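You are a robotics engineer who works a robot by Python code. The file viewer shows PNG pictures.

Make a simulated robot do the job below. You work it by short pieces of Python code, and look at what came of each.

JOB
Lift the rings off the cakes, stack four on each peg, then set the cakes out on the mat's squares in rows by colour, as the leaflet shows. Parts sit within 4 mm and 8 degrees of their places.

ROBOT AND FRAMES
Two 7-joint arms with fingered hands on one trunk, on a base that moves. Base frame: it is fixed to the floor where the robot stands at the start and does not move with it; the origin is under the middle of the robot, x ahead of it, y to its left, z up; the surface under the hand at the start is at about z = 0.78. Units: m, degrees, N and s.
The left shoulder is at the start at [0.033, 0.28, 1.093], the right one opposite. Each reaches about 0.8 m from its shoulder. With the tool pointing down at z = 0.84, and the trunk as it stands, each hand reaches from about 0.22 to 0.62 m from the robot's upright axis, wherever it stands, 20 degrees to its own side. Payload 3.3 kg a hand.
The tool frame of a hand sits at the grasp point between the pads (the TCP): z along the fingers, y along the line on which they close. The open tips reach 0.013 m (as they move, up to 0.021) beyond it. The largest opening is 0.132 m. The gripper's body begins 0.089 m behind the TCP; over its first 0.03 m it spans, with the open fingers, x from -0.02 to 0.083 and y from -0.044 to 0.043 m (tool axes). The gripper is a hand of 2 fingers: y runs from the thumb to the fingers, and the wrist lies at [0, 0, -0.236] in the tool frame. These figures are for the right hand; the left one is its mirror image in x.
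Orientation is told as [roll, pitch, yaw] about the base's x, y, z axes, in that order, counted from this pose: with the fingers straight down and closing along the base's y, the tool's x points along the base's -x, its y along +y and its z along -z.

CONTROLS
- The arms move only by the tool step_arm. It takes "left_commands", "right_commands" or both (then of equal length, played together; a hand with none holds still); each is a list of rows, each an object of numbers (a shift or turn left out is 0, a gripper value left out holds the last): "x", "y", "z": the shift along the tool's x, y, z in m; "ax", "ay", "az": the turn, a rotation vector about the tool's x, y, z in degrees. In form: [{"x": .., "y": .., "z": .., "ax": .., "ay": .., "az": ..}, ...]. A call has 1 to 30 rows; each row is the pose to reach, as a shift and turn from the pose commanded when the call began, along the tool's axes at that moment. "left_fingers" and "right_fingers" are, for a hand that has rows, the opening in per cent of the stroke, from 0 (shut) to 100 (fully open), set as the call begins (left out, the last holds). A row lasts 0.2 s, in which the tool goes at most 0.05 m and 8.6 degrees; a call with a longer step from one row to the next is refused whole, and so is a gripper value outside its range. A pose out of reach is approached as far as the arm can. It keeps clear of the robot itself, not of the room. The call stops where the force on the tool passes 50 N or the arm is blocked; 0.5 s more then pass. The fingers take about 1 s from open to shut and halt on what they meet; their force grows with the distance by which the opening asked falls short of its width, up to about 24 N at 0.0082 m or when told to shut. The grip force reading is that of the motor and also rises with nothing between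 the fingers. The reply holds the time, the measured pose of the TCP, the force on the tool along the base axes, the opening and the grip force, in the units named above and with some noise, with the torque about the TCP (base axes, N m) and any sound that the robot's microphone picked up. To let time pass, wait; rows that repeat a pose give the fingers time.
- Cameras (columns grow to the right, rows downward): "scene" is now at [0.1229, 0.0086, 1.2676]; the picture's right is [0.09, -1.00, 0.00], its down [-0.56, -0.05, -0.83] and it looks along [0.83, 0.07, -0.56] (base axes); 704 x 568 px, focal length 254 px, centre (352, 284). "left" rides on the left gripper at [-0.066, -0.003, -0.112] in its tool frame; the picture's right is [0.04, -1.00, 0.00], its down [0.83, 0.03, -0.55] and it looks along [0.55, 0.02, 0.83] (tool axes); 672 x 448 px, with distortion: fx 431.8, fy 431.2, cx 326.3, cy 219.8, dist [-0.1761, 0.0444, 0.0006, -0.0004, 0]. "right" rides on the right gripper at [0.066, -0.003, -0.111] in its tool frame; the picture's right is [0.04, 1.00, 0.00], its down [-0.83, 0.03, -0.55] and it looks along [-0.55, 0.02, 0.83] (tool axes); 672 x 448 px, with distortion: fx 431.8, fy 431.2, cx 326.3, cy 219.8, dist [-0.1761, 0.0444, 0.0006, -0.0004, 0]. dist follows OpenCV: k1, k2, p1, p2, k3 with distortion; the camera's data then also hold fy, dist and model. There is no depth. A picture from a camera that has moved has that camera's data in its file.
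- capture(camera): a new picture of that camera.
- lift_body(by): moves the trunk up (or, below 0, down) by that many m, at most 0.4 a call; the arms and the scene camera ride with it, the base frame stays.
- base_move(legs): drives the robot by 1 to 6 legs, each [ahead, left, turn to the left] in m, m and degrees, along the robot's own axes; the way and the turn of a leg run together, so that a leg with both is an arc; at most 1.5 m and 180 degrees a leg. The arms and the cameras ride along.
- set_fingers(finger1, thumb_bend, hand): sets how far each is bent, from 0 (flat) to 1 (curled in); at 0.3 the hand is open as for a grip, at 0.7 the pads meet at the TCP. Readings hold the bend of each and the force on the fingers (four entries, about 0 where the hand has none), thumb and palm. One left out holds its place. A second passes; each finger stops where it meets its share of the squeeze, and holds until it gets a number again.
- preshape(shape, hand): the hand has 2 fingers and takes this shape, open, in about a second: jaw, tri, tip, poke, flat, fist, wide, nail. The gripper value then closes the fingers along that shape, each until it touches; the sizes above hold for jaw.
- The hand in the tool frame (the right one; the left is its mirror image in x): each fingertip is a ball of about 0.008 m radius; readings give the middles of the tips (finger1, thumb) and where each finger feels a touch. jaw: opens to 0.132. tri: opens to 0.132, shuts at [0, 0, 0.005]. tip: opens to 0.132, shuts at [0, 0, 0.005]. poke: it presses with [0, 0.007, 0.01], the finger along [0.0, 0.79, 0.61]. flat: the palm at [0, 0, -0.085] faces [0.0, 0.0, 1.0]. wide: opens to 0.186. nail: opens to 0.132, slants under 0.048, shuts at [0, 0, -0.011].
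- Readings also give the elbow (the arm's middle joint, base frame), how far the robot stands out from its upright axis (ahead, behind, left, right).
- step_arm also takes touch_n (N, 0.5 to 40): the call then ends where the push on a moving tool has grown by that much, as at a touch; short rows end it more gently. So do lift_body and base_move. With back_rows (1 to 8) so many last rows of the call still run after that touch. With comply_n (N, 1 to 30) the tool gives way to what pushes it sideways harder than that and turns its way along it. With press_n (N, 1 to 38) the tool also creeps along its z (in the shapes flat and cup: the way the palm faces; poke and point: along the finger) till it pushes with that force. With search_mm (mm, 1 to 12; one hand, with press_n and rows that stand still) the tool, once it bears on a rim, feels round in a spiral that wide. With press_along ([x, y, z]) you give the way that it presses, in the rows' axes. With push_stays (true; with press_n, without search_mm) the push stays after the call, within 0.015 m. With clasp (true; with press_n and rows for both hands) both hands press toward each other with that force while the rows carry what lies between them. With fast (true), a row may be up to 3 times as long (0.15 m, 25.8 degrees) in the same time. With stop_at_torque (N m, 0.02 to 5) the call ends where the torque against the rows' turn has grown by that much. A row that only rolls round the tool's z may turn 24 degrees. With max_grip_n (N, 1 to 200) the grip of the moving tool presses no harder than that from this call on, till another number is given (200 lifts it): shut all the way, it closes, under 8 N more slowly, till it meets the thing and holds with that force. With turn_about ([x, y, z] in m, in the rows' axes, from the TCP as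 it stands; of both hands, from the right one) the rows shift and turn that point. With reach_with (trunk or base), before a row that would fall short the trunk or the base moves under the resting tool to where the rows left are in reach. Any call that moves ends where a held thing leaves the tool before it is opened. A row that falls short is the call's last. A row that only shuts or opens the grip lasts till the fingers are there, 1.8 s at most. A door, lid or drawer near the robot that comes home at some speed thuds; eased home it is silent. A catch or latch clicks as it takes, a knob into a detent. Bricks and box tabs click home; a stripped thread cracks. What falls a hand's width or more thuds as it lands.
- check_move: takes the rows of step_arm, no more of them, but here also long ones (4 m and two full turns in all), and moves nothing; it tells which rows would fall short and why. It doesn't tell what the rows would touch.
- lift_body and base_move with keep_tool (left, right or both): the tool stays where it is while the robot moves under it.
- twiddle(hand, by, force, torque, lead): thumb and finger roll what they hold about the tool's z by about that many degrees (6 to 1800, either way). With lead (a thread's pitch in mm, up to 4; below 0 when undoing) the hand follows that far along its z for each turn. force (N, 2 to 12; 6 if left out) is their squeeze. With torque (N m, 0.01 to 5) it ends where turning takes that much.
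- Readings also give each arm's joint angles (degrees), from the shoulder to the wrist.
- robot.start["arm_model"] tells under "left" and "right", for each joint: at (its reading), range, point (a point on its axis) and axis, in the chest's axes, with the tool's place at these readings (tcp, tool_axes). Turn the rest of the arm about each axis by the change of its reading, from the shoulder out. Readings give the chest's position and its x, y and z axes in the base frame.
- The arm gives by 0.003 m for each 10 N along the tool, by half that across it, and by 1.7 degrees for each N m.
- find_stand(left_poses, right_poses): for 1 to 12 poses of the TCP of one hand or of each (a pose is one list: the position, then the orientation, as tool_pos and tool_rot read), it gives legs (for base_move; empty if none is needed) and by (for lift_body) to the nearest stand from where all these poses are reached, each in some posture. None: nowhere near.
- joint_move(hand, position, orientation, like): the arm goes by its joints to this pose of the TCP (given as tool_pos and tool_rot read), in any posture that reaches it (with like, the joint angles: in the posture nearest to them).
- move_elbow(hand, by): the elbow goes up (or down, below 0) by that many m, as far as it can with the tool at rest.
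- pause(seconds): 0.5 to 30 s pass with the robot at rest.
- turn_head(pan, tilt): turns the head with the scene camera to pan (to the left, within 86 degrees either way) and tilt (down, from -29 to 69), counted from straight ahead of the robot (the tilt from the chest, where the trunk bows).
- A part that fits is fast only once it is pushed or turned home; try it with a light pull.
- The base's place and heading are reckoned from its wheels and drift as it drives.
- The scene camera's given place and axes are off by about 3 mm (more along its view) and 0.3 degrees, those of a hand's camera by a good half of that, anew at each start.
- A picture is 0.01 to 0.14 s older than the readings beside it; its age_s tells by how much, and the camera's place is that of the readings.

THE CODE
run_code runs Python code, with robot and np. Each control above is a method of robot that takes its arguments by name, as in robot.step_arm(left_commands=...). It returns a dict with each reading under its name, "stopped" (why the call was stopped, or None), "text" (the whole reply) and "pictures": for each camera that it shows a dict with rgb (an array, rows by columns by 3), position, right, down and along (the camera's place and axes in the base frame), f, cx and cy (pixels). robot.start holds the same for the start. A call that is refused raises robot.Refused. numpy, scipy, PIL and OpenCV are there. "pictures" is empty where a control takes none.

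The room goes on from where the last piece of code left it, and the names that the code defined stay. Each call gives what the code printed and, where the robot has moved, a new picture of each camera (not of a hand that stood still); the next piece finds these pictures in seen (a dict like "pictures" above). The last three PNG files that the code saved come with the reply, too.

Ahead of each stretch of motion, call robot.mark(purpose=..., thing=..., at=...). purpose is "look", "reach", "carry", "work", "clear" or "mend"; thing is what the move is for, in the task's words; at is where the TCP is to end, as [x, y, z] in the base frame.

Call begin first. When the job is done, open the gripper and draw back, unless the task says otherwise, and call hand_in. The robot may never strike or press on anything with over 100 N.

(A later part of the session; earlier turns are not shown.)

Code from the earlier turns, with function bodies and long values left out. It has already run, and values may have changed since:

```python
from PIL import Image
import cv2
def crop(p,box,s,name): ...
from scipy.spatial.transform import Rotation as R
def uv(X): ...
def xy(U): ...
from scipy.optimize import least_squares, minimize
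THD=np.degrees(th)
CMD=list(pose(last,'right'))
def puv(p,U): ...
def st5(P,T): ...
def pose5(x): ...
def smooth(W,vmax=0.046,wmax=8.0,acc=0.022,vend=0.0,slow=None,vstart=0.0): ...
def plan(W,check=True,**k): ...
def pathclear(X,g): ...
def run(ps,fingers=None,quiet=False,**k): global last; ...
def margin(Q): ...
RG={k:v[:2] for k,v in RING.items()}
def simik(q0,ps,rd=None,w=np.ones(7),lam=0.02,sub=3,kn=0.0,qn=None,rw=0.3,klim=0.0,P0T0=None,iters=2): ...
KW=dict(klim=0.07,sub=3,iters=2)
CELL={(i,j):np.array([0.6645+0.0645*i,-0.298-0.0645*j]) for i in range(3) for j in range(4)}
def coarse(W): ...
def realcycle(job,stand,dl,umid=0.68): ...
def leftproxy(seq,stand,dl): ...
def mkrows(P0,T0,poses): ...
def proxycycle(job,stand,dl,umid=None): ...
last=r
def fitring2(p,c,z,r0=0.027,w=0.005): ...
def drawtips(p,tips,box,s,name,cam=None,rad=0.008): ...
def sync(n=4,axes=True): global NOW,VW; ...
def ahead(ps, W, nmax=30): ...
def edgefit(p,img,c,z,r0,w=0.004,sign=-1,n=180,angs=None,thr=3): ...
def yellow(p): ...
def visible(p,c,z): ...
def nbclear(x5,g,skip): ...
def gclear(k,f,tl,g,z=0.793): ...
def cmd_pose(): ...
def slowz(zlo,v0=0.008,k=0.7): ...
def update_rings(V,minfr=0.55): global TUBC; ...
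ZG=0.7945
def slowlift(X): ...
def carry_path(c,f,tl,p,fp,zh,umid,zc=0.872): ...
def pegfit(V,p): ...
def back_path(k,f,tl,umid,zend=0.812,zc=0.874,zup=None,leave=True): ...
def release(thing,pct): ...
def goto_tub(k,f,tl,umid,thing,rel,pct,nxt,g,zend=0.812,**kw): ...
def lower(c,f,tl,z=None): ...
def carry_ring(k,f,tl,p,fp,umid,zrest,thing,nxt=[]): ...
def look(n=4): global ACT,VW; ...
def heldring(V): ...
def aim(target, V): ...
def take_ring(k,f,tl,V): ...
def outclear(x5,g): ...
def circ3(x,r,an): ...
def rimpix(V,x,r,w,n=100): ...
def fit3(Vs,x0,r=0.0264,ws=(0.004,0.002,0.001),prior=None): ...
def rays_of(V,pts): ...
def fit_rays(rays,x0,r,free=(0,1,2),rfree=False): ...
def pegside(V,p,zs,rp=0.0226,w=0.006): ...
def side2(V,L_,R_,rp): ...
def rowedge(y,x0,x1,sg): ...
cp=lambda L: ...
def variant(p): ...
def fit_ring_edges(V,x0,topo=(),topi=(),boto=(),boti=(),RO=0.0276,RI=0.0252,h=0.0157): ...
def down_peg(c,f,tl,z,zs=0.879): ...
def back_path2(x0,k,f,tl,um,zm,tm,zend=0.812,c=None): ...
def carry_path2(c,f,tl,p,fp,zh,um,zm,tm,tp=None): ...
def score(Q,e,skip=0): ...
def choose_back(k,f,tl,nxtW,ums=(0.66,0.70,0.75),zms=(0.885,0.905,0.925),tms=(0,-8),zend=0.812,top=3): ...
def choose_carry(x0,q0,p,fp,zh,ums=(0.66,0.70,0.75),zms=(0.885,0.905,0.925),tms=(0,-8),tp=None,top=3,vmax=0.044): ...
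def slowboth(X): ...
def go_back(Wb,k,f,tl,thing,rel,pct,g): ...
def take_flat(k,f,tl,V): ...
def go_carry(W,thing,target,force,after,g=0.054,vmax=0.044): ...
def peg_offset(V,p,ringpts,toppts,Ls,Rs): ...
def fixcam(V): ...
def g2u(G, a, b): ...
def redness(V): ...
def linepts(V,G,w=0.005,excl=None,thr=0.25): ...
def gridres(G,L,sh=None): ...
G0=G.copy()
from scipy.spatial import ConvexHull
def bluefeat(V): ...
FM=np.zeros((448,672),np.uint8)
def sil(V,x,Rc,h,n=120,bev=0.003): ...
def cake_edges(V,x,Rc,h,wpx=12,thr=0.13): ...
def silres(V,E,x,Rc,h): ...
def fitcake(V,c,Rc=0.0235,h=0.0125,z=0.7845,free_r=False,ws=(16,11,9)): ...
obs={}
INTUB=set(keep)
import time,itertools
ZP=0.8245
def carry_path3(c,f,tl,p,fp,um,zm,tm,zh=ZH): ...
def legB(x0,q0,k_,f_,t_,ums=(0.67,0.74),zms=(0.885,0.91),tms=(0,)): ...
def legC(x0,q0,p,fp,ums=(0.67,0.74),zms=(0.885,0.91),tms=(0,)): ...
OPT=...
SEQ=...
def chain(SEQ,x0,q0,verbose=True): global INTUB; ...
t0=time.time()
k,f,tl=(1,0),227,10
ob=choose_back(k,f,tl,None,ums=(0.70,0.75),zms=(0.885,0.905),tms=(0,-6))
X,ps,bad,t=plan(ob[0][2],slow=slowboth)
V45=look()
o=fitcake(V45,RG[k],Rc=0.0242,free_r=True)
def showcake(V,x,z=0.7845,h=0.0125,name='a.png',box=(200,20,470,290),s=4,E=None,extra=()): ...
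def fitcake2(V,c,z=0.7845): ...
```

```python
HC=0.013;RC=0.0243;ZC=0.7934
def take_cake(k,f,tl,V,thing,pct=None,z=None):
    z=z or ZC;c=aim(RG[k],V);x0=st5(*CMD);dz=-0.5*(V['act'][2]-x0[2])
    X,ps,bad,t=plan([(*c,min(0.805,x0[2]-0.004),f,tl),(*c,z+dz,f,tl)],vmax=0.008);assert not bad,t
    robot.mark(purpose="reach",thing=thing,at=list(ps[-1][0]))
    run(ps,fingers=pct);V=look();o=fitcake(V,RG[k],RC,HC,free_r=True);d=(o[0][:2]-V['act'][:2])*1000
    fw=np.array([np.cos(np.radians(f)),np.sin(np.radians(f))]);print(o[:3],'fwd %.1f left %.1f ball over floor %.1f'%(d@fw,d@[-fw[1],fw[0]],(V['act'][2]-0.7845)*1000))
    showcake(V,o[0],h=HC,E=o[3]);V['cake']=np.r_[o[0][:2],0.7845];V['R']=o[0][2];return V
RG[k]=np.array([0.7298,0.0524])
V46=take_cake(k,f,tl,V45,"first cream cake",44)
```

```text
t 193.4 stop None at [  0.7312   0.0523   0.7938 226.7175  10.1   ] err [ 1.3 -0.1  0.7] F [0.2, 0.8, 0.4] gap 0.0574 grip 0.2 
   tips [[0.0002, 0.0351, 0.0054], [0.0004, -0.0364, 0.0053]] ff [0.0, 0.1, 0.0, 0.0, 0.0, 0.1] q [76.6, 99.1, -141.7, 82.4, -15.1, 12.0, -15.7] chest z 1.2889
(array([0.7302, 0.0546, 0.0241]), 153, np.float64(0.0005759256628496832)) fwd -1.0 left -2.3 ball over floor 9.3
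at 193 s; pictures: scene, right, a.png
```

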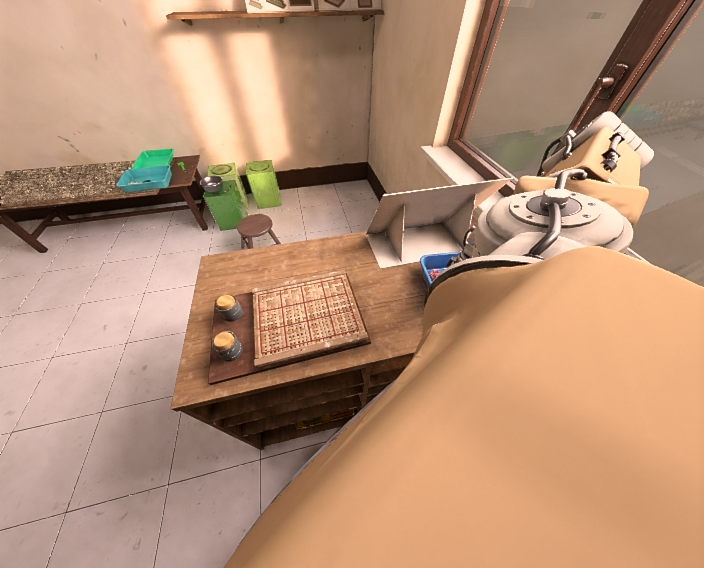

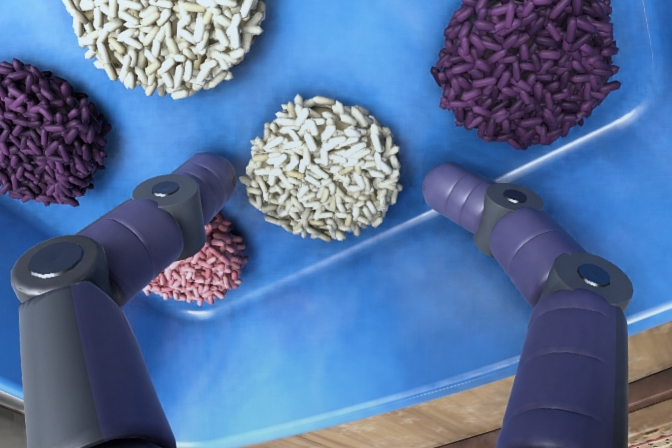

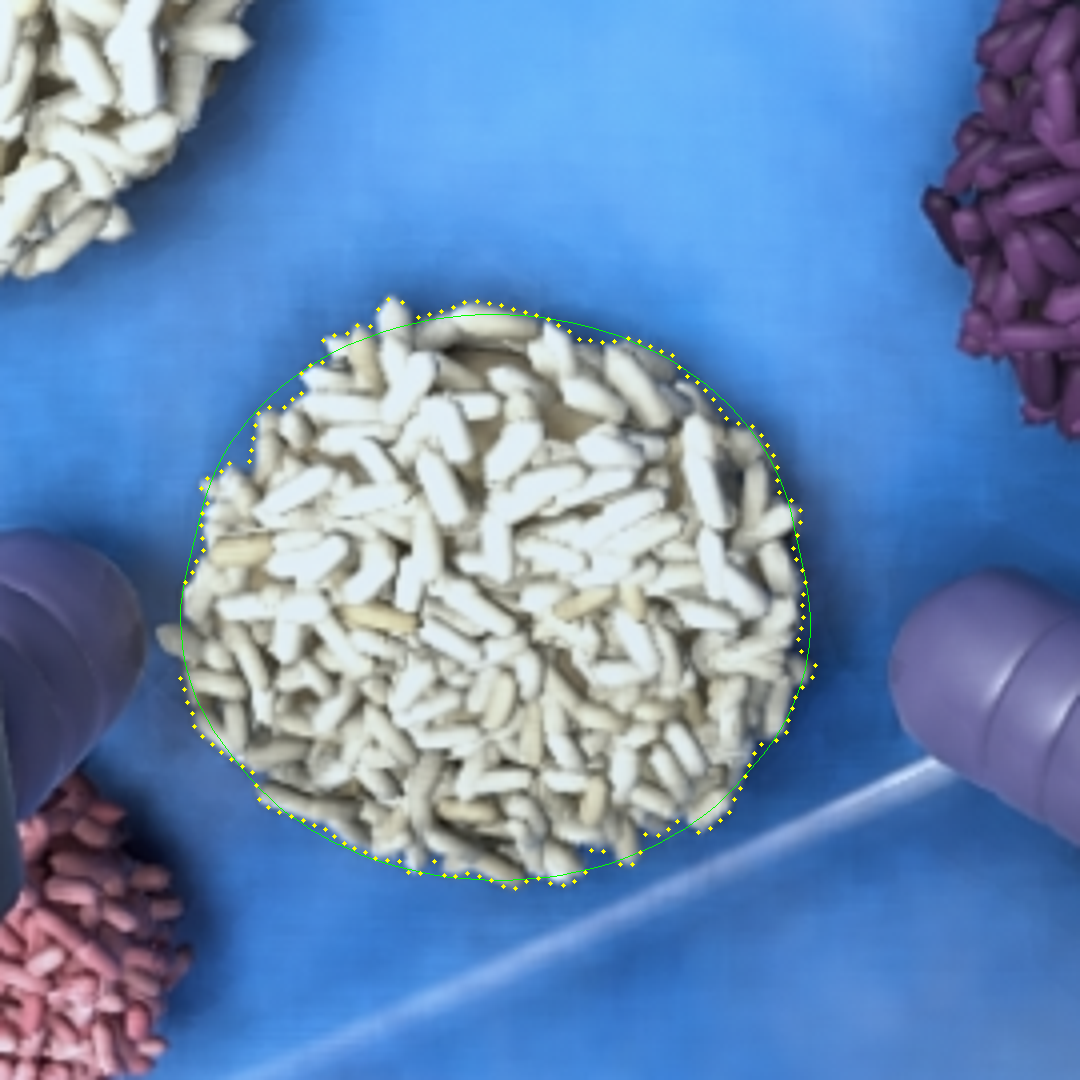

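```python
def choose_carry3(x0,q0,p,fps,ums=(0.67,0.72,0.76),zms=(0.885,0.905,0.925),tms=(0,-8),top=3):
    out=[];x0=np.array(x0,float)
    for fp,um,zm,tm in itertools.product(fps,ums,zms,tms):
        if x0[4]<-5: tm=-tm
        W=carry_path3(x0[:2],x0[3],x0[4],p,fp,um,zm,tm);X=smooth([x0]+W,slow=slowlift,vmax=0.044)
        Q,e=simik(q0,[pose5(x) for x in list(X)+[[*p,ZP,fp,x0[4]]]],**KW)
        out.append((score(Q,e,6)-(zm-0.885)*60-abs(tm)*0.15-abs(um-0.72)*10-abs(fp-x0[3])*0.02,(fp,um,zm,tm),W,Q[-1],margin(Q[6:]).min(),np.abs(np.diff(Q,axis=0)).max(),len(X)))
    out.sort(key=lambda a:-a[0])
    for o in out[:top]: print('  carry',round(o[0],1),o[1],o[3].round(),'m',round(o[4]),'jump',round(o[5]),'rows',o[6])
    return out
cell=(2,3);fp=227
oc=choose_carry3(st5(*CMD),last['right_joint angles'],CELL[cell],(227,))
r=go_carry(oc[0][2],"first cream cake",[*CELL[cell],ZP,fp,tl],4,[(*CELL[cell],ZP,fp,tl)],g=0.05)
INTUB.discard(k)
V47=look();print(V47['act']);crop(V47,(200,20,470,290),4,'a.png')
```

```text
carry 13.5 (227, 0.72, 0.885, 0) [  75.   26. -103.   84.  -62.  -20.   51.] m 14 jump 10 rows 19
  carry 13.4 (227, 0.67, 0.885, 0) [  74.   26. -103.   84.  -62.  -20.   50.] m 14 jump 10 rows 19
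  carry 12.7 (227, 0.76, 0.885, 0) [  75.   25. -104.   84.  -62.  -20.   51.] m 13 jump 10 rows 19
19 every row is in reach [0.0065 0.0108] ([], 'every row is in reach')
t 199.3 stop None at [  0.7885  -0.4837   0.8399 227.2174  10.    ] err [2.  0.4 0.9] F [0.2, -0.6, 0.1] gap 0.0431 grip 3.8 
   tips [[0.0005, 0.0301, 0.0047], [-0.0003, -0.0302, 0.0052]] ff [3.4, 0.0, 0.0, 0.0, 3.5, 0.0] q [74.4, 27.8, -97.9, 89.2, -67.8, -22.2, 52.6] chest z 1.2853
[  0.7885  -0.4837   0.8399 227.2372   9.923 ]
at 199 s; pictures: scene, right, a.png
```

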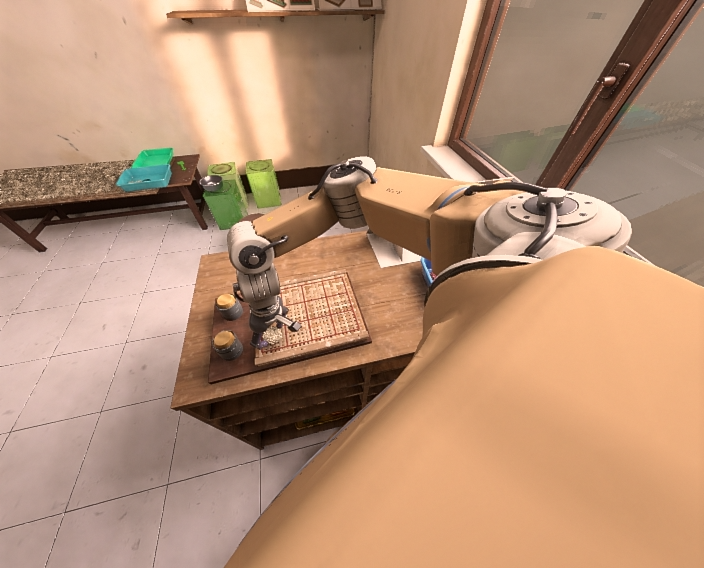

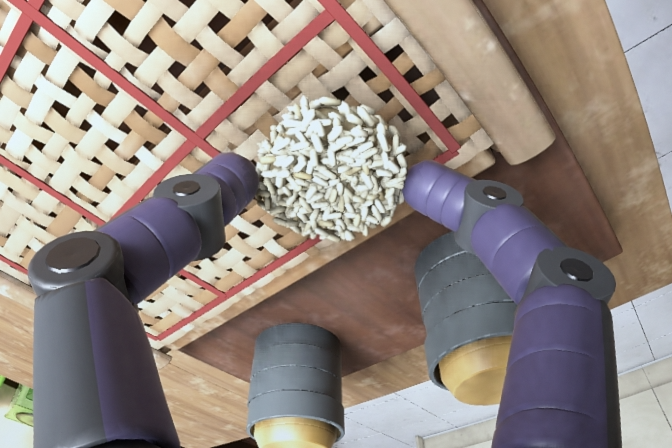

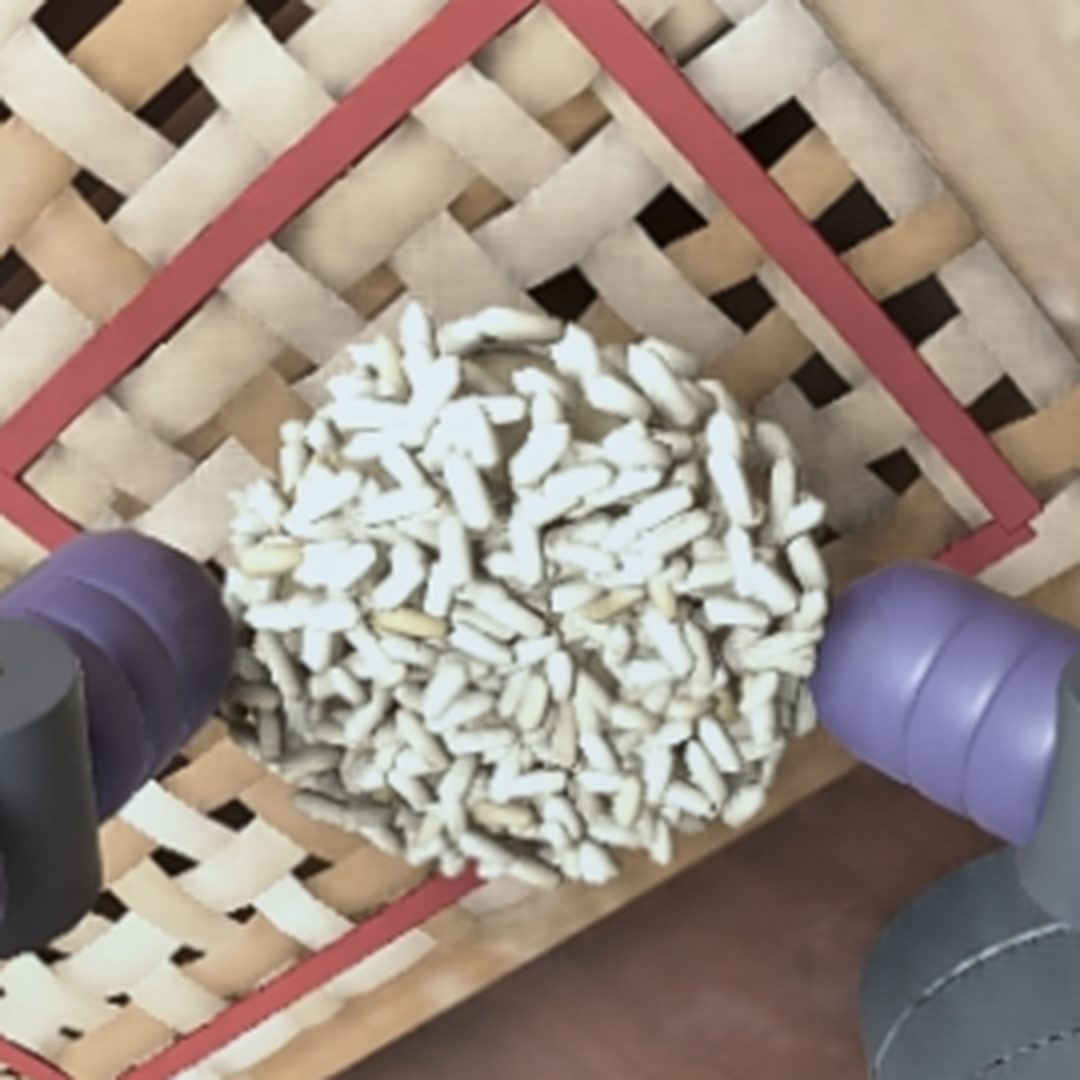

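```python
def gray(V): return cv2.createCLAHE(3.0,(12,8)).apply(cv2.cvtColor(V['rgb'],cv2.COLOR_RGB2GRAY) if True else None)
def camR(V): return np.array([V['right'],V['down'],V['along']]).T
def cakepts(V):
    # grains of the resting cake as points in its own frame (top disc and near side)
    c=V['cake'];m=np.zeros((448,672),np.uint8);q=sil(V,c,0.0205,HC-0.001);cv2.fillConvexPoly(m,q[ConvexHull(q).vertices].round().astype(np.int32),255)
    p0=cv2.goodFeaturesToTrack(gray(V),160,0.02,5,mask=m)[:,0];ra=rays_of(V,p0);out=[]
    for a in ra:
        ts=np.linspace(0.07,0.2,1400);P=a[:3]+ts[:,None]*a[3:]-c;rr=np.hypot(P[:,0],P[:,1])
        sd=np.hypot(np.maximum(rr-0.0195,0),np.maximum(P[:,2]-(HC-0.0045),0))-0.004;ins=(sd<0)&(P[:,2]>0)
        out.append(P[ins.argmax()] if ins.any() else [np.nan]*3)
    out=np.array(out);ok=~np.isnan(out[:,0]);return p0[ok],out[ok]
def trackcake(V0,V1,guess=None):
    # place of the cake (middle of its underside) in V1, from the grains it showed in V0
    p0,B=cakepts(V0);Rz=R.from_euler('z',THD,degrees=True).as_matrix()
    M=Rz.T@camR(V1)@camR(V0).T@Rz;c1=uv(V1['position'])+M@(V0['cake']-uv(V0['position']))
    if guess is not None: c1=np.array(guess)
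    g0,g1=gray(V0),gray(V1);x=np.zeros(6)
    def model(x): return puv(V1,c1+x[:3]+B@(R.from_rotvec(x[3:]).as_matrix()@M).T)
    x0_,y0_=(p0.mean(0)-40).astype(int);mm=cv2.matchTemplate(g1,g0[y0_:y0_+80,x0_:x0_+80],cv2.TM_CCOEFF_NORMED);loc=np.array(cv2.minMaxLoc(mm)[3])-[x0_,y0_]
    init=(p0+loc).astype(np.float32)
    for it in range(2):
        p1,st,er=cv2.calcOpticalFlowPyrLK(g0,g1,p0.astype(np.float32),init.copy(),winSize=(15,15),maxLevel=1,flags=cv2.OPTFLOW_USE_INITIAL_FLOW);ok=st[:,0]>0
        s=least_squares(lambda x:np.r_[((model(x)-p1)[ok]).ravel()/0.4,x[3:]/0.03],x,loss='cauchy',f_scale=1.0,x_scale=[1e-3]*3+[0.03]*3);x=s.x;init=model(x).astype(np.float32)
    e=np.linalg.norm(model(x)-p1,axis=1);n=(R.from_rotvec(x[3:]).as_matrix()@M)[:,2]
    return c1+x[:3],n,x,(e<1).mean(),len(e)
def fitgrid(V,excl=None):
    g=G0.copy()
    for w in (0.008,0.005):
        L=linepts(V,g,w,excl)
        s=least_squares(lambda y:np.r_[gridres(np.r_[y[:3],G0[3],y[3]],L)/0.0003,(y[2]-G0[2])/0.004,(y[3]-G0[4])/0.002],g[[0,1,2,4]],loss='soft_l1',x_scale=0.001);g=np.r_[s.x[:3],G0[3],s.x[3]]
    return g,L,np.abs(gridres(g,L)).mean()
def cakemask(V,cs):
    m=np.zeros((448,672),np.uint8)
    for c in cs:
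        if (xy(c)-V['position'])@V['along']<0.045: continue
        q=sil(V,np.array(c),0.027,0.015)
        if np.abs(q).max()<3000: cv2.fillConvexPoly(m,q[ConvexHull(q).vertices].round().astype(np.int32),1)
    return m
PLACED={}
def over_cell(V0,V,cell,show=True):
    c,n,x,fr,N=trackcake(V0,V);g,L,e=fitgrid(V,cakemask(V,[c]+list(PLACED.values())))
    tgt=g2u(g,cell[0]-1,1.5-cell[1]);d=tgt-c
    print('cake',c.round(4),'lean %.1f'%np.degrees(np.arccos(n[2])),'moved in hand',(x[:3]*1000).round(1),'inl',round(fr,2),N,'in hand',((c-V['act'][:3])*1000).round(1))
    print('grid-G0',((g-G0)*1000).round(1),len(L),[(L[:,6]==a).sum() for a in (0,1)],'res %.2f'%(e*1000),' to go (mm)',(d*1000).round(1))
    if show:
        sq=g2u(g,cell[0]-1+np.array([-.5,.5,.5,-.5,-.5]),1.5-cell[1]+np.array([-.5,-.5,.5,.5,-.5]));sq=np.concatenate([np.linspace(a,b,12) for a,b in zip(sq[:-1],sq[1:])])
        an=np.linspace(0,2*np.pi,60);showcake(V,np.r_[c[:2],V0['R']],c[2],HC,box=(170,0,490,300),s=3.5,extra=[(sq,(0,255,255)),(tgt+0.024*np.c_[np.cos(an),np.sin(an),0*an],(255,255,0))])
    return d,c,g
d,c,g=over_cell(V46,V47,cell)
```

```text
cake [ 0.7892 -0.483   0.8307] lean 0.4 moved in hand [ 1.6 -1.6  0.1] inl 1.0 160 in hand [ 0.6  0.7 -9.1]
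grid-G0 [ 0.3  0.5 -0.5  0.   0.5] 99 [np.int64(46), np.int64(53)] res 0.19  to go (mm) [ -2.4  -0.6 -15.1]
at 199 s; pictures: a.png
```

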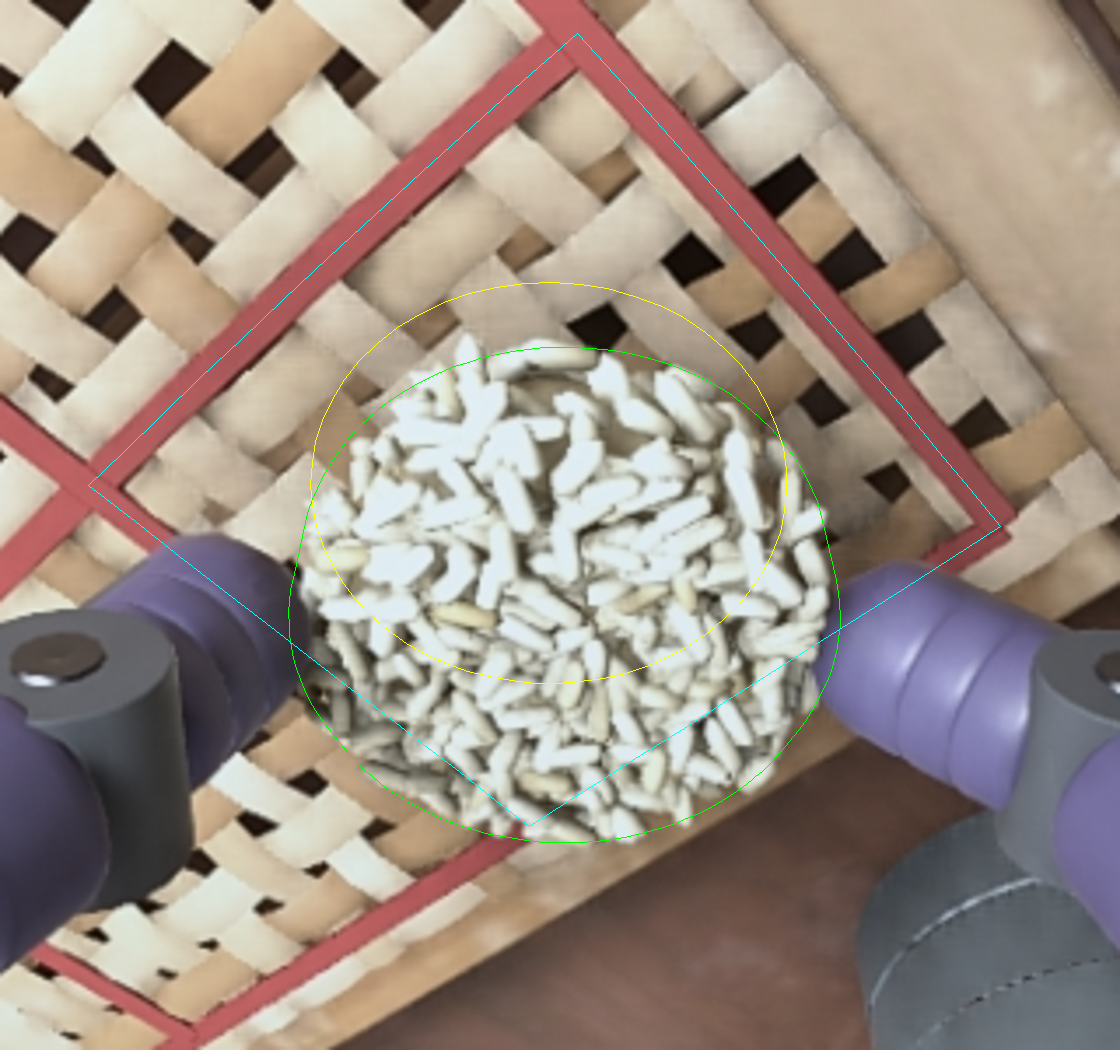

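```python
def set_down(V,d,fp,tl,thing,extra=0.0006,keep=0.5):
    x0=st5(*CMD);tg=V['act'][:3]+d-[0,0,extra];c=tg-keep*(V['act'][:3]-x0[:3])
    X,ps,bad,t=plan([(*c[:2],c[2]+0.005,fp,tl),(*c,fp,tl)],slow=lambda X:0.003+(X[:,2]-c[2])*0.6,vmax=0.008);assert not bad,t
    robot.mark(purpose="carry",thing=thing,at=list(ps[-1][0]));print('rows',len(ps),c.round(4))
    return run(ps)
r=set_down(V47,d,fp,tl,"first cream cake")
V48=look();d,c,g=over_cell(V46,V48,cell)
```

```text
rows 3 [ 0.7851 -0.4845  0.8237]
t 200.4 stop None at [  0.7853  -0.4835   0.8241 227.2174  10.    ] err [0.2 1.  0.4] F [0.0, 0.0, 2.5] gap 0.0431 grip 3.8 
   tips [[0.0005, 0.0301, 0.0047], [-0.0003, -0.0302, 0.0052]] ff [4.9, 0.1, 0.0, 0.1, 3.9, 0.1] q [72.7, 27.3, -98.6, 86.3, -65.2, -22.5, 49.8] chest z 1.2853
cake [ 0.786  -0.4828  0.8154] lean 0.1 moved in hand [ 1.7 -1.6  0.6] inl 1.0 160 in hand [ 0.7  0.7 -8.6]
grid-G0 [-0.4  1.3 -0.5  0.  -0.2] 87 [np.int64(45), np.int64(42)] res 0.15  to go (mm) [ 0.1 -0.  -0.4]
at 200 s; pictures: scene, right, a.png
```

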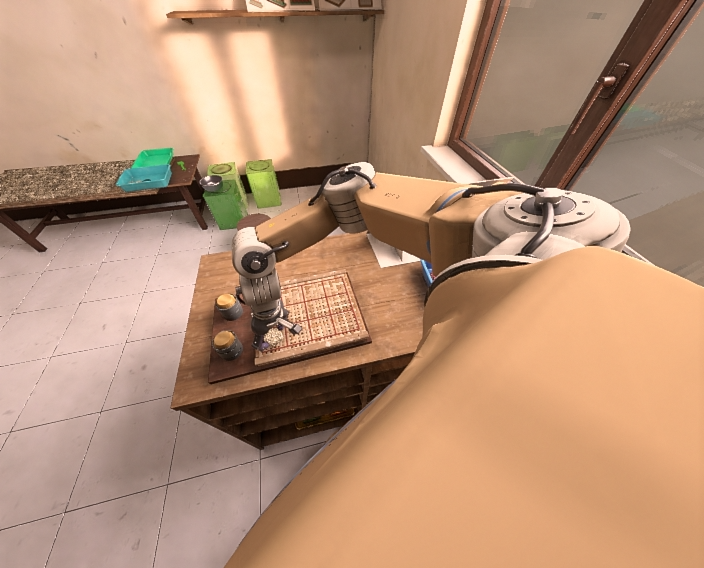

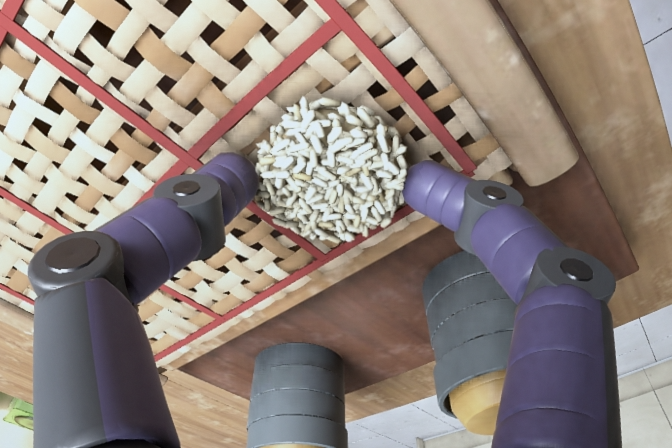

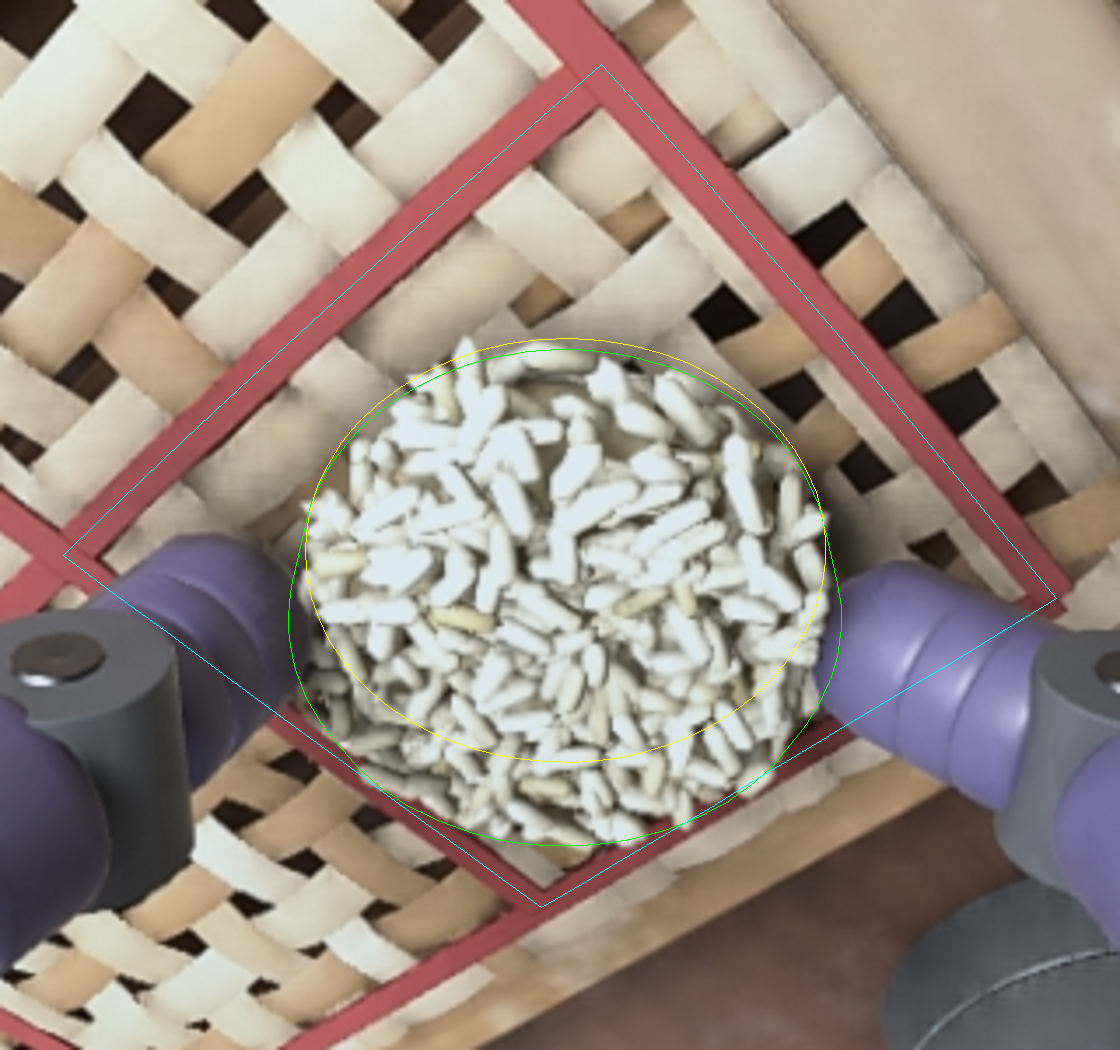

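```python
PLACED[cell]=np.r_[CELL[cell],G0[4]];OFF={cell:d.copy()};PICS={cell:(V46,V48)}
def options(kk,cell,opts,fps=(137,227),top=4):
    x0=st5(*CMD);x0[3]+=360*round((200-x0[3])/360);q0=last['right_joint angles'];out=[]
    for f_,t_ in opts:
        gc=gclear(kk,f_,t_,0.057);b=legB(x0,q0,kk,f_,t_,ums=(0.72,0.67,0.76),zms=(0.885,0.905),tms=(0,-6) if t_>0 else (0,))
        for fp_ in fps:
            c_=legC([*RG[kk],ZG,f_,t_],b[3],CELL[cell],fp_,ums=(0.72,0.67),zms=(0.885,0.905))
            sc=min(b[0],c_[0])+0.3*max(b[0],c_[0])-(b[5]+c_[5])*0.01+min(0,gc[1]-6)+min(0,gc[2]-4)
            out.append((sc,f_,t_,fp_,[float(a) for a in gc],b,c_))
    out.sort(key=lambda a:-a[0])
    for o in out[:top]: print(round(o[0],1),o[1:5],'b',round(o[5][0]),o[5][1],o[5][3].round(),'c',round(o[6][0]),o[6][1],o[6][3].round(),'sum',round(o[5][5]+o[6][5]))
    return out
k=(1,1);cell=(2,2)
oo=options(k,cell,[(219,0),(219,4),(219,-5),(135,5),(130,8)])
```

```text
5.3 (219, -5, 137, [50.9, 55.1, 12.7]) b 14 (0.67, 0.885, 0) [  64.   90. -132.   66.  -28.   21.   -9.] c 10 (0.72, 0.885, 0) [  75.   36. -102.   87.  -64.   -8.  134.] sum 856
4.8 (130, 8, 227, [34.5, 58.3, 12.1]) b 8 (0.72, 0.885, 0) [  74.   98. -139.   79.  -24.    4.   79.] c 11 (0.67, 0.885, 0) [  74.   38. -104.   98.  -63.  -22.   51.] sum 694
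2.8 (135, 5, 227, [39.0, 57.9, 10.0]) b 7 (0.72, 0.885, 0) [  74.   97. -140.   76.  -24.   10.   74.] c 10 (0.67, 0.885, 0) [  76.   36. -105.   94.  -64.  -17.   51.] sum 711
1.4 (219, -5, 227, [50.9, 55.1, 12.7]) b 14 (0.67, 0.885, 0) [  64.   90. -132.   66.  -28.   21.   -9.] c 5 (0.72, 0.885, 0) [  80.   27. -112.   80.  -66.   -1.   48.] sum 818
at 200 s; pictures: none, as the robot has not moved
```

```python
def to_cake(o,k,thing,rel,pct=44):
    global f,tl,fp
    f,tl,fp=o[1:4];Wb=o[5][2]
    X,ps,bad,t=plan(Wb,slow=slowboth);ah=ahead(ps,[(*RG[k],ZC,f,tl)]);pc=pathclear(X,0.057);print(len(ps),t,pc,ah);assert not bad and not ah[0] and pc[1]>0.002
    release(rel,pct)
    robot.mark(purpose="reach",thing=thing,at=list(pose5([*RG[k],ZC,f,tl])[0]))
    run(ps);V=look();oo_=fitcake(V,RG[k],RC,HC,free_r=True);print(V['act'],oo_[:3],'was',RG[k].round(4));showcake(V,oo_[0],h=HC,E=oo_[3],s=3)
    return V,oo_[0][:2]
V49,cc=to_cake(oo[1],k,"second cream cake","first cream cake")
```

```text
21 every row is in reach [0.0284 0.0284] ([], 'every row is in reach')
t 201.7 stop None at [  0.7852  -0.483    0.8237 227.2174  10.    ] err [ 0.1  1.5 -0. ] F [-0.2, 0.1, 1.1] gap 0.0608 grip 4.1 
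   tips [[0.0003, 0.04, 0.0044], [0.0001, -0.0383, 0.0051]] ff [0.8, 0.1, 0.0, 0.0, 0.1, 0.0] q [72.7, 27.3, -98.6, 86.3, -65.3, -22.6, 49.9] chest z 1.2853
t 202.4 stop stopped in row 2 (right hand): the held thing left the tool; the commanded pose is now the measured one at [  0.7853  -0.483    0.8243 227.2174  10.    ] err [  49.9 -601.4   12.2] F [0.1, 0.5, 0.9] gap 0.0562 grip 0.0 
   tips [[0.0008, 0.0362, 0.0067], [0.0004, -0.0371, 0.0058]] ff [1.6, 0.2, 0.0, 0.0, 0.0, 0.1] q [72.6, 27.3, -98.4, 86.4, -65.4, -22.6, 49.8] chest z 1.2853
   NOTE ['stopped in row 2 (right hand): the held thing left the tool; the commanded pose is now the measured one']
Traceback (most recent call last):
  File "code141", line 9, in <module>
    V49,cc=to_cake(oo[1],k,"second cream cake","first cream cake")
           ~~~~~~~^^^^^^^^^^^^^^^^^^^^^^^^^^^^^^^^^^^^^^^^^^^^^^^^
  File "code141", line 7, in to_cake
    run(ps);V=look();oo_=fitcake(V,RG[k],RC,HC,free_r=True);print(V['act'],oo_[:3],'was',RG[k].round(4));showcake(V,oo_[0],h=HC,E=oo_[3],s=3)
                                                                           ~~~^^^^
TypeError: 'NoneType' object is not subscriptable
at 202 s; pictures: scene, right
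```

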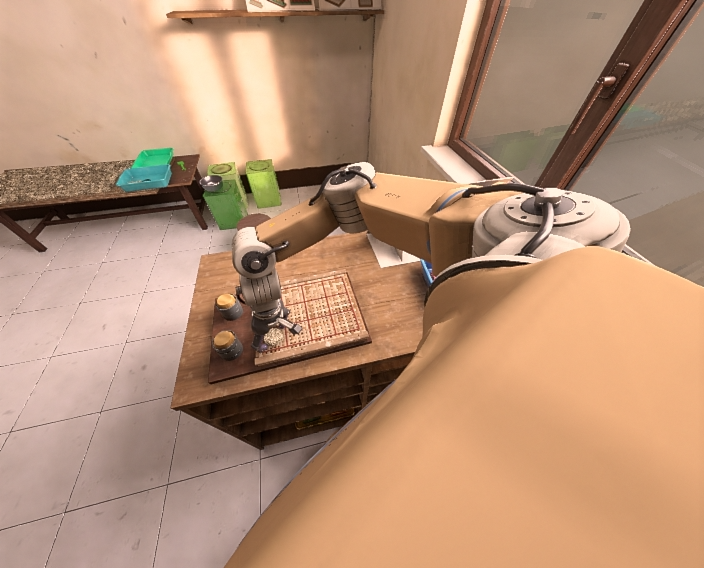

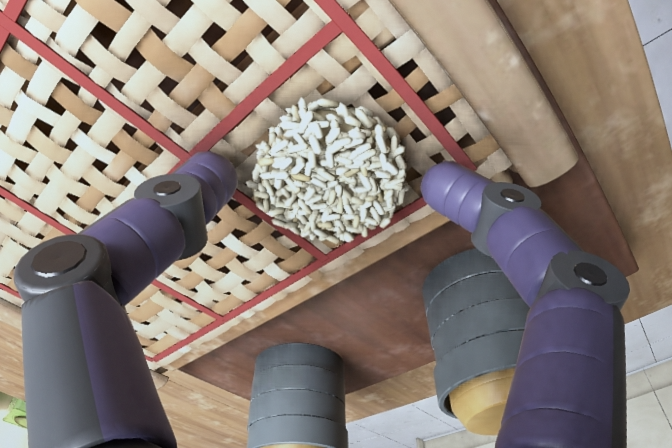

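```python
CMD[:]=cmd_pose();print(st5(*CMD))
Vx=look();d,c,g=over_cell(V46,Vx,(2,3),show=False);OFF[(2,3)]=d.copy()
ZC=0.7940
def to_cake(o,k,thing,rel,pct=44):
    global f,tl,fp
    f,tl,fp=o[1:4];Wb=o[5][2]
    X,ps,bad,t=plan(Wb,slow=slowboth);ah=ahead(ps,[(*RG[k],ZC,f,tl)]);pc=pathclear(X,0.057);print(len(ps),t,pc,ah);assert not bad and not ah[0] and pc[1]>0.002
    if rel: release(rel,pct)
    robot.mark(purpose="reach",thing=thing,at=list(pose5([*RG[k],ZC,f,tl])[0]))
    r=run(ps);assert r['stopped'] is None
    V=look();oo_=fitcake(V,RG[k],RC,HC,free_r=True);print(V['act'],oo_[:3],'was',RG[k].round(4));showcake(V,oo_[0],h=HC,E=oo_[3],s=3)
    return V,oo_[0][:2]
if np.hypot(*d[:2])<0.002:
    oo=options(k,cell,[(130,8)],fps=(227,))
    V49,cc=to_cake(oo[0],k,"second cream cake",None)
```

```text
[  0.7855  -0.4849   0.8257 227.2302   9.9894]
cake [ 0.7854 -0.4825  0.8153] lean 0.1 moved in hand [ 1.1 -1.7  0.3] inl 1.0 160 in hand [ 0.1  0.5 -9. ]
grid-G0 [-0.5  1.2 -1.   0.  -0.2] 84 [np.int64(45), np.int64(39)] res 0.14  to go (mm) [ 0.6 -0.4 -0.3]
4.8 (130, 8, 227, [34.5, 58.3, 12.1]) b 8 (0.72, 0.885, 0) [  74.   98. -138.   79.  -24.    4.   79.] c 11 (0.67, 0.885, 0) [  74.   38. -104.   98.  -63.  -22.   51.] sum 693
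21 every row is in reach [0.0284 0.0284] ([], 'every row is in reach')
t 207.6 stop None at [  0.7366   0.1196   0.8107 130.1864   7.8   ] err [ 1.   0.1 -1.3] F [-0.8, -0.8, 0.5] gap 0.0578 grip 0.1 
   tips [[0.0003, 0.0367, 0.0058], [0.0004, -0.0371, 0.0058]] ff [0.2, 0.0, 0.1, 0.1, 0.0, 0.0] q [68.9, 102.4, -127.7, 83.1, -29.8, 2.5, 76.4] chest z 1.2839
[  0.7366   0.1197   0.8107 130.1435   7.8268] (array([0.7369, 0.117 , 0.024 ]), 160, np.float64(0.0005864995006354961)) was [0.7356 0.1196]
at 208 s; pictures: scene, right, a.png
```

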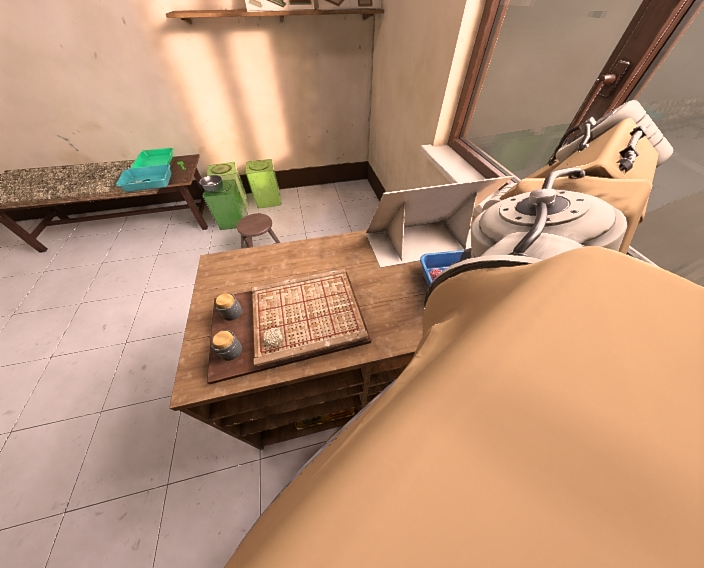

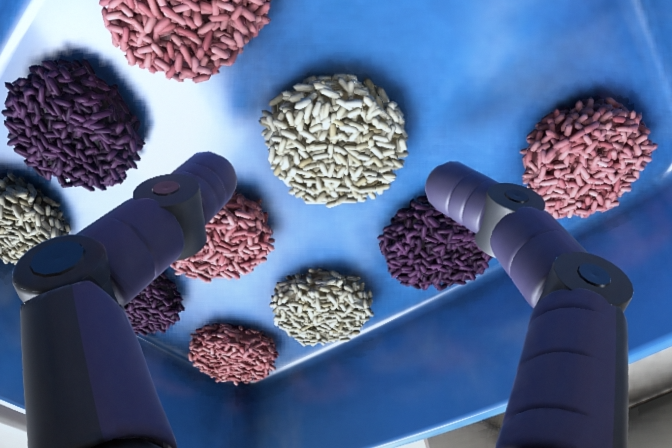

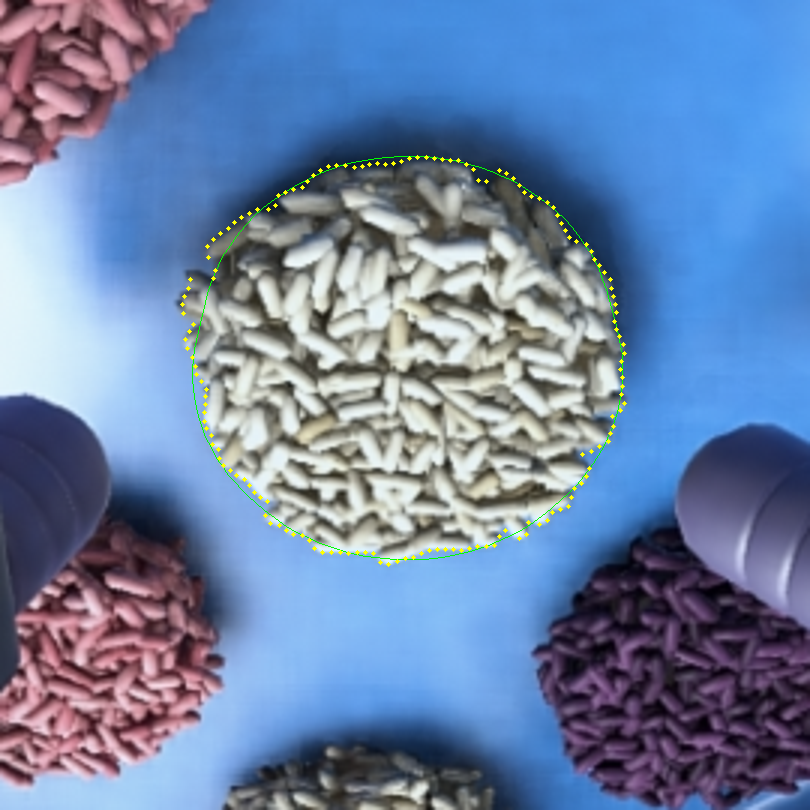

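```python
def update_others(V,k):
    for kk in INTUB:
        if kk==k: continue
        U=np.r_[RG[kk],0.79];dd=xy(U)-V['position']
        if dd@V['along']<0.03: continue
        q=puv(V,U)[0]
        if not(30<q[0]<640 and 20<q[1]<430) or FM[int(q[1]),int(q[0])]: continue
        o=fitcake(V,RG[kk],RC,HC,free_r=True)
        if o and o[1]>90 and np.linalg.norm(o[0][:2]-RG[kk])<0.006:
            obs.setdefault(kk,[]).append(('n',o));old=RG[kk];RG[kk]=np.average([a[0][:2] for n,a in obs[kk]],0,[a[1] for n,a in obs[kk]]);print('  ',kk,((o[0][:2]-old)*1000).round(1),o[1],end=';')
    print()
update_others(V49,k)
RG[k]=cc
V50=take_cake(k,f,tl,V49,"second cream cake")
```

```text
(0, 1) [-0.9 -0.7] 98;   (0, 0) [ 2.1 -2.4] 130;   (0, 3) [ 1.1 -3.3] 160;   (0, 2) [-0.3 -2.3] 160;   (2, 2) [ 1.9 -1.8] 133;
t 208.5 stop None at [  0.737    0.1168   0.7933 130.1864   7.8   ] err [ 0.6 -0.2 -1.3] F [0.0, -0.6, 1.2] gap 0.0578 grip 0.0 
   tips [[0.0003, 0.0367, 0.0058], [0.0004, -0.0371, 0.0058]] ff [0.2, 0.0, 0.1, 0.1, 0.0, 0.1] q [66.5, 97.6, -133.0, 80.9, -22.5, 3.5, 80.9] chest z 1.287
(array([0.7366, 0.1181, 0.0239]), 157, np.float64(0.0005374423291633735)) fwd 1.2 left -0.5 ball over floor 8.8
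at 209 s; pictures: scene, right, a.png
```

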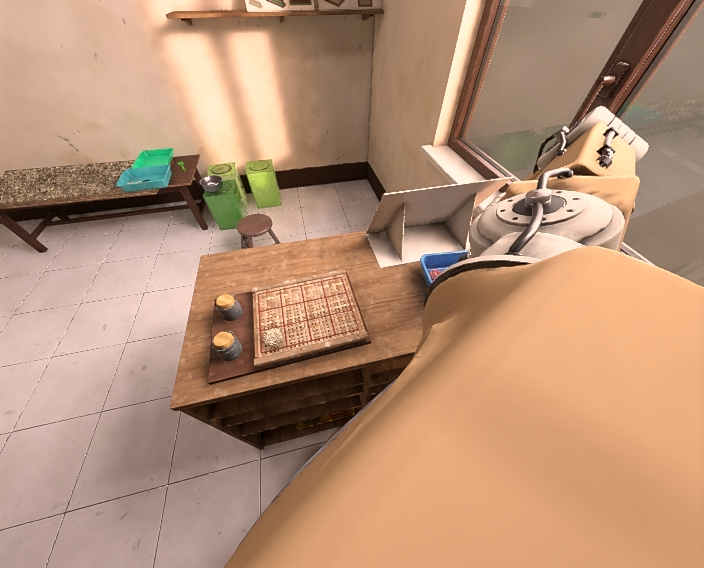

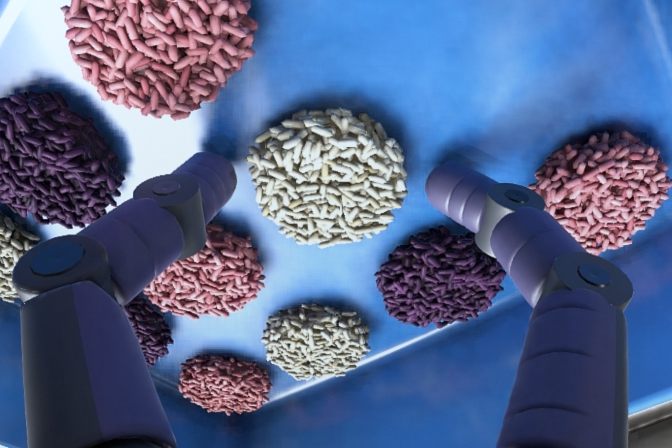

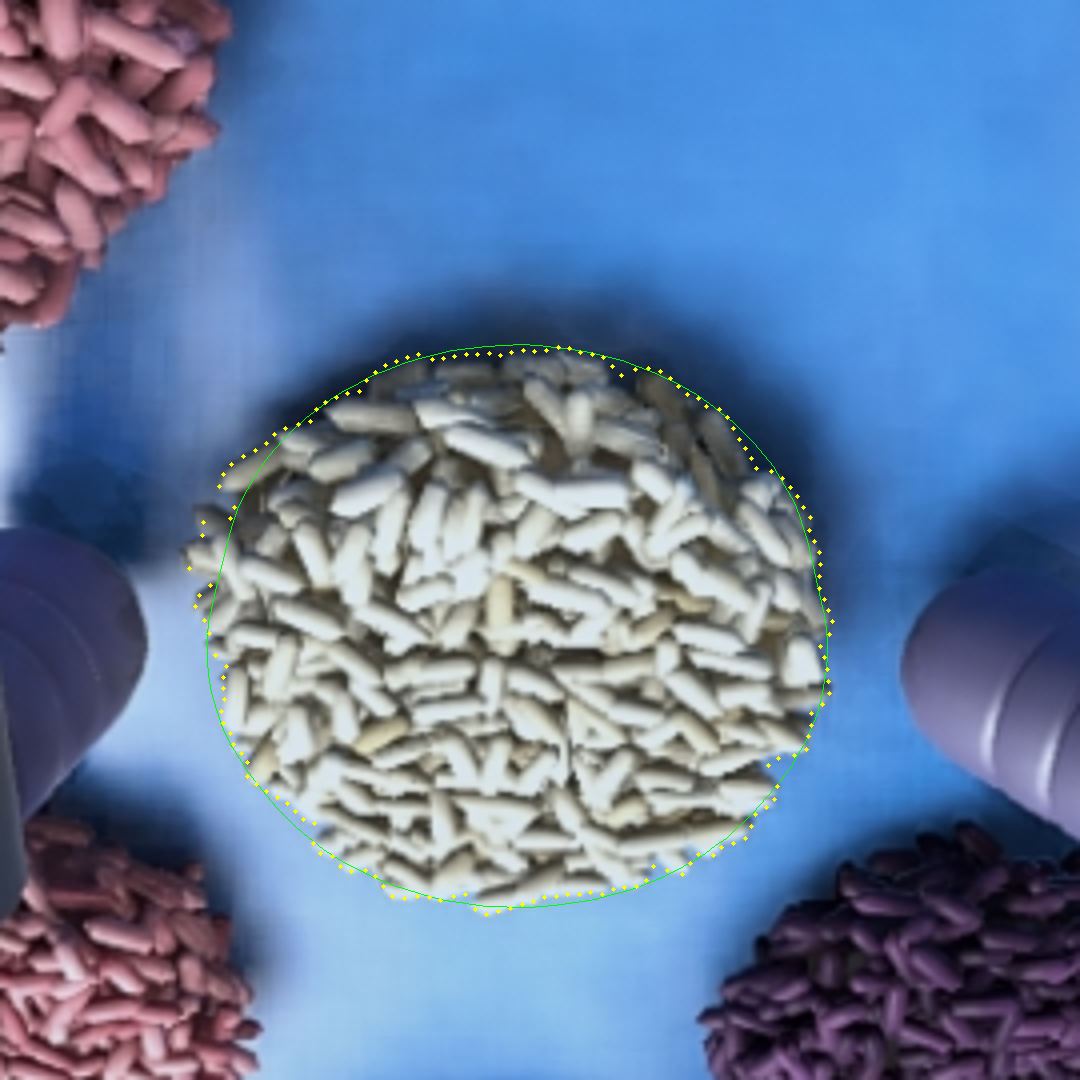

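```python
def carry_cake(V0,k,cell,thing,fps,pick=0):
    global fp
    oc=choose_carry3(st5(*CMD),last['right_joint angles'],CELL[cell],fps,top=2);fp=oc[pick][1][0]
    r=go_carry(oc[pick][2],thing,[*CELL[cell],ZP,fp,tl],4,[(*CELL[cell],ZP,fp,tl)],g=0.05);assert r['stopped'] is None
    INTUB.discard(k);V=look();d,c,g=over_cell(V0,V,cell);return V,d
V51,d=carry_cake(V50,k,cell,"second cream cake",(227,))
```

```text
carry 8.5 (227, 0.67, 0.885, 0) [  73.   37. -103.   97.  -63.  -22.   51.] m 11 jump 9 rows 20
  carry 8.0 (227, 0.72, 0.885, 0) [  74.   37. -103.   97.  -63.  -22.   51.] m 10 jump 9 rows 20
20 every row is in reach [0.0264 0.0264] ([], 'every row is in reach')
t 213.6 stop None at [  0.785   -0.4185   0.8377 226.7      7.8   ] err [ 0.4 -0.6 -1.3] F [0.0, -0.4, -0.4] gap 0.0424 grip 4.3 
   tips [[0.0005, 0.0303, 0.0054], [0.0002, -0.0286, 0.0051]] ff [4.3, 0.0, 0.1, 0.1, 4.1, 0.0] q [70.7, 39.2, -94.4, 99.6, -70.3, -24.3, 51.4] chest z 1.2864
cake [ 0.7848 -0.4212  0.8294] lean 0.7 moved in hand [ 1.  -2.2  0.5] inl 0.97 160 in hand [-0.2 -2.7 -8.4]
grid-G0 [ 0.2 -0.6 -0.3  0.   0.8] 154 [np.int64(79), np.int64(75)] res 0.19  to go (mm) [ -0.1   2.6 -13.4]
at 214 s; pictures: scene, right, a.png
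```

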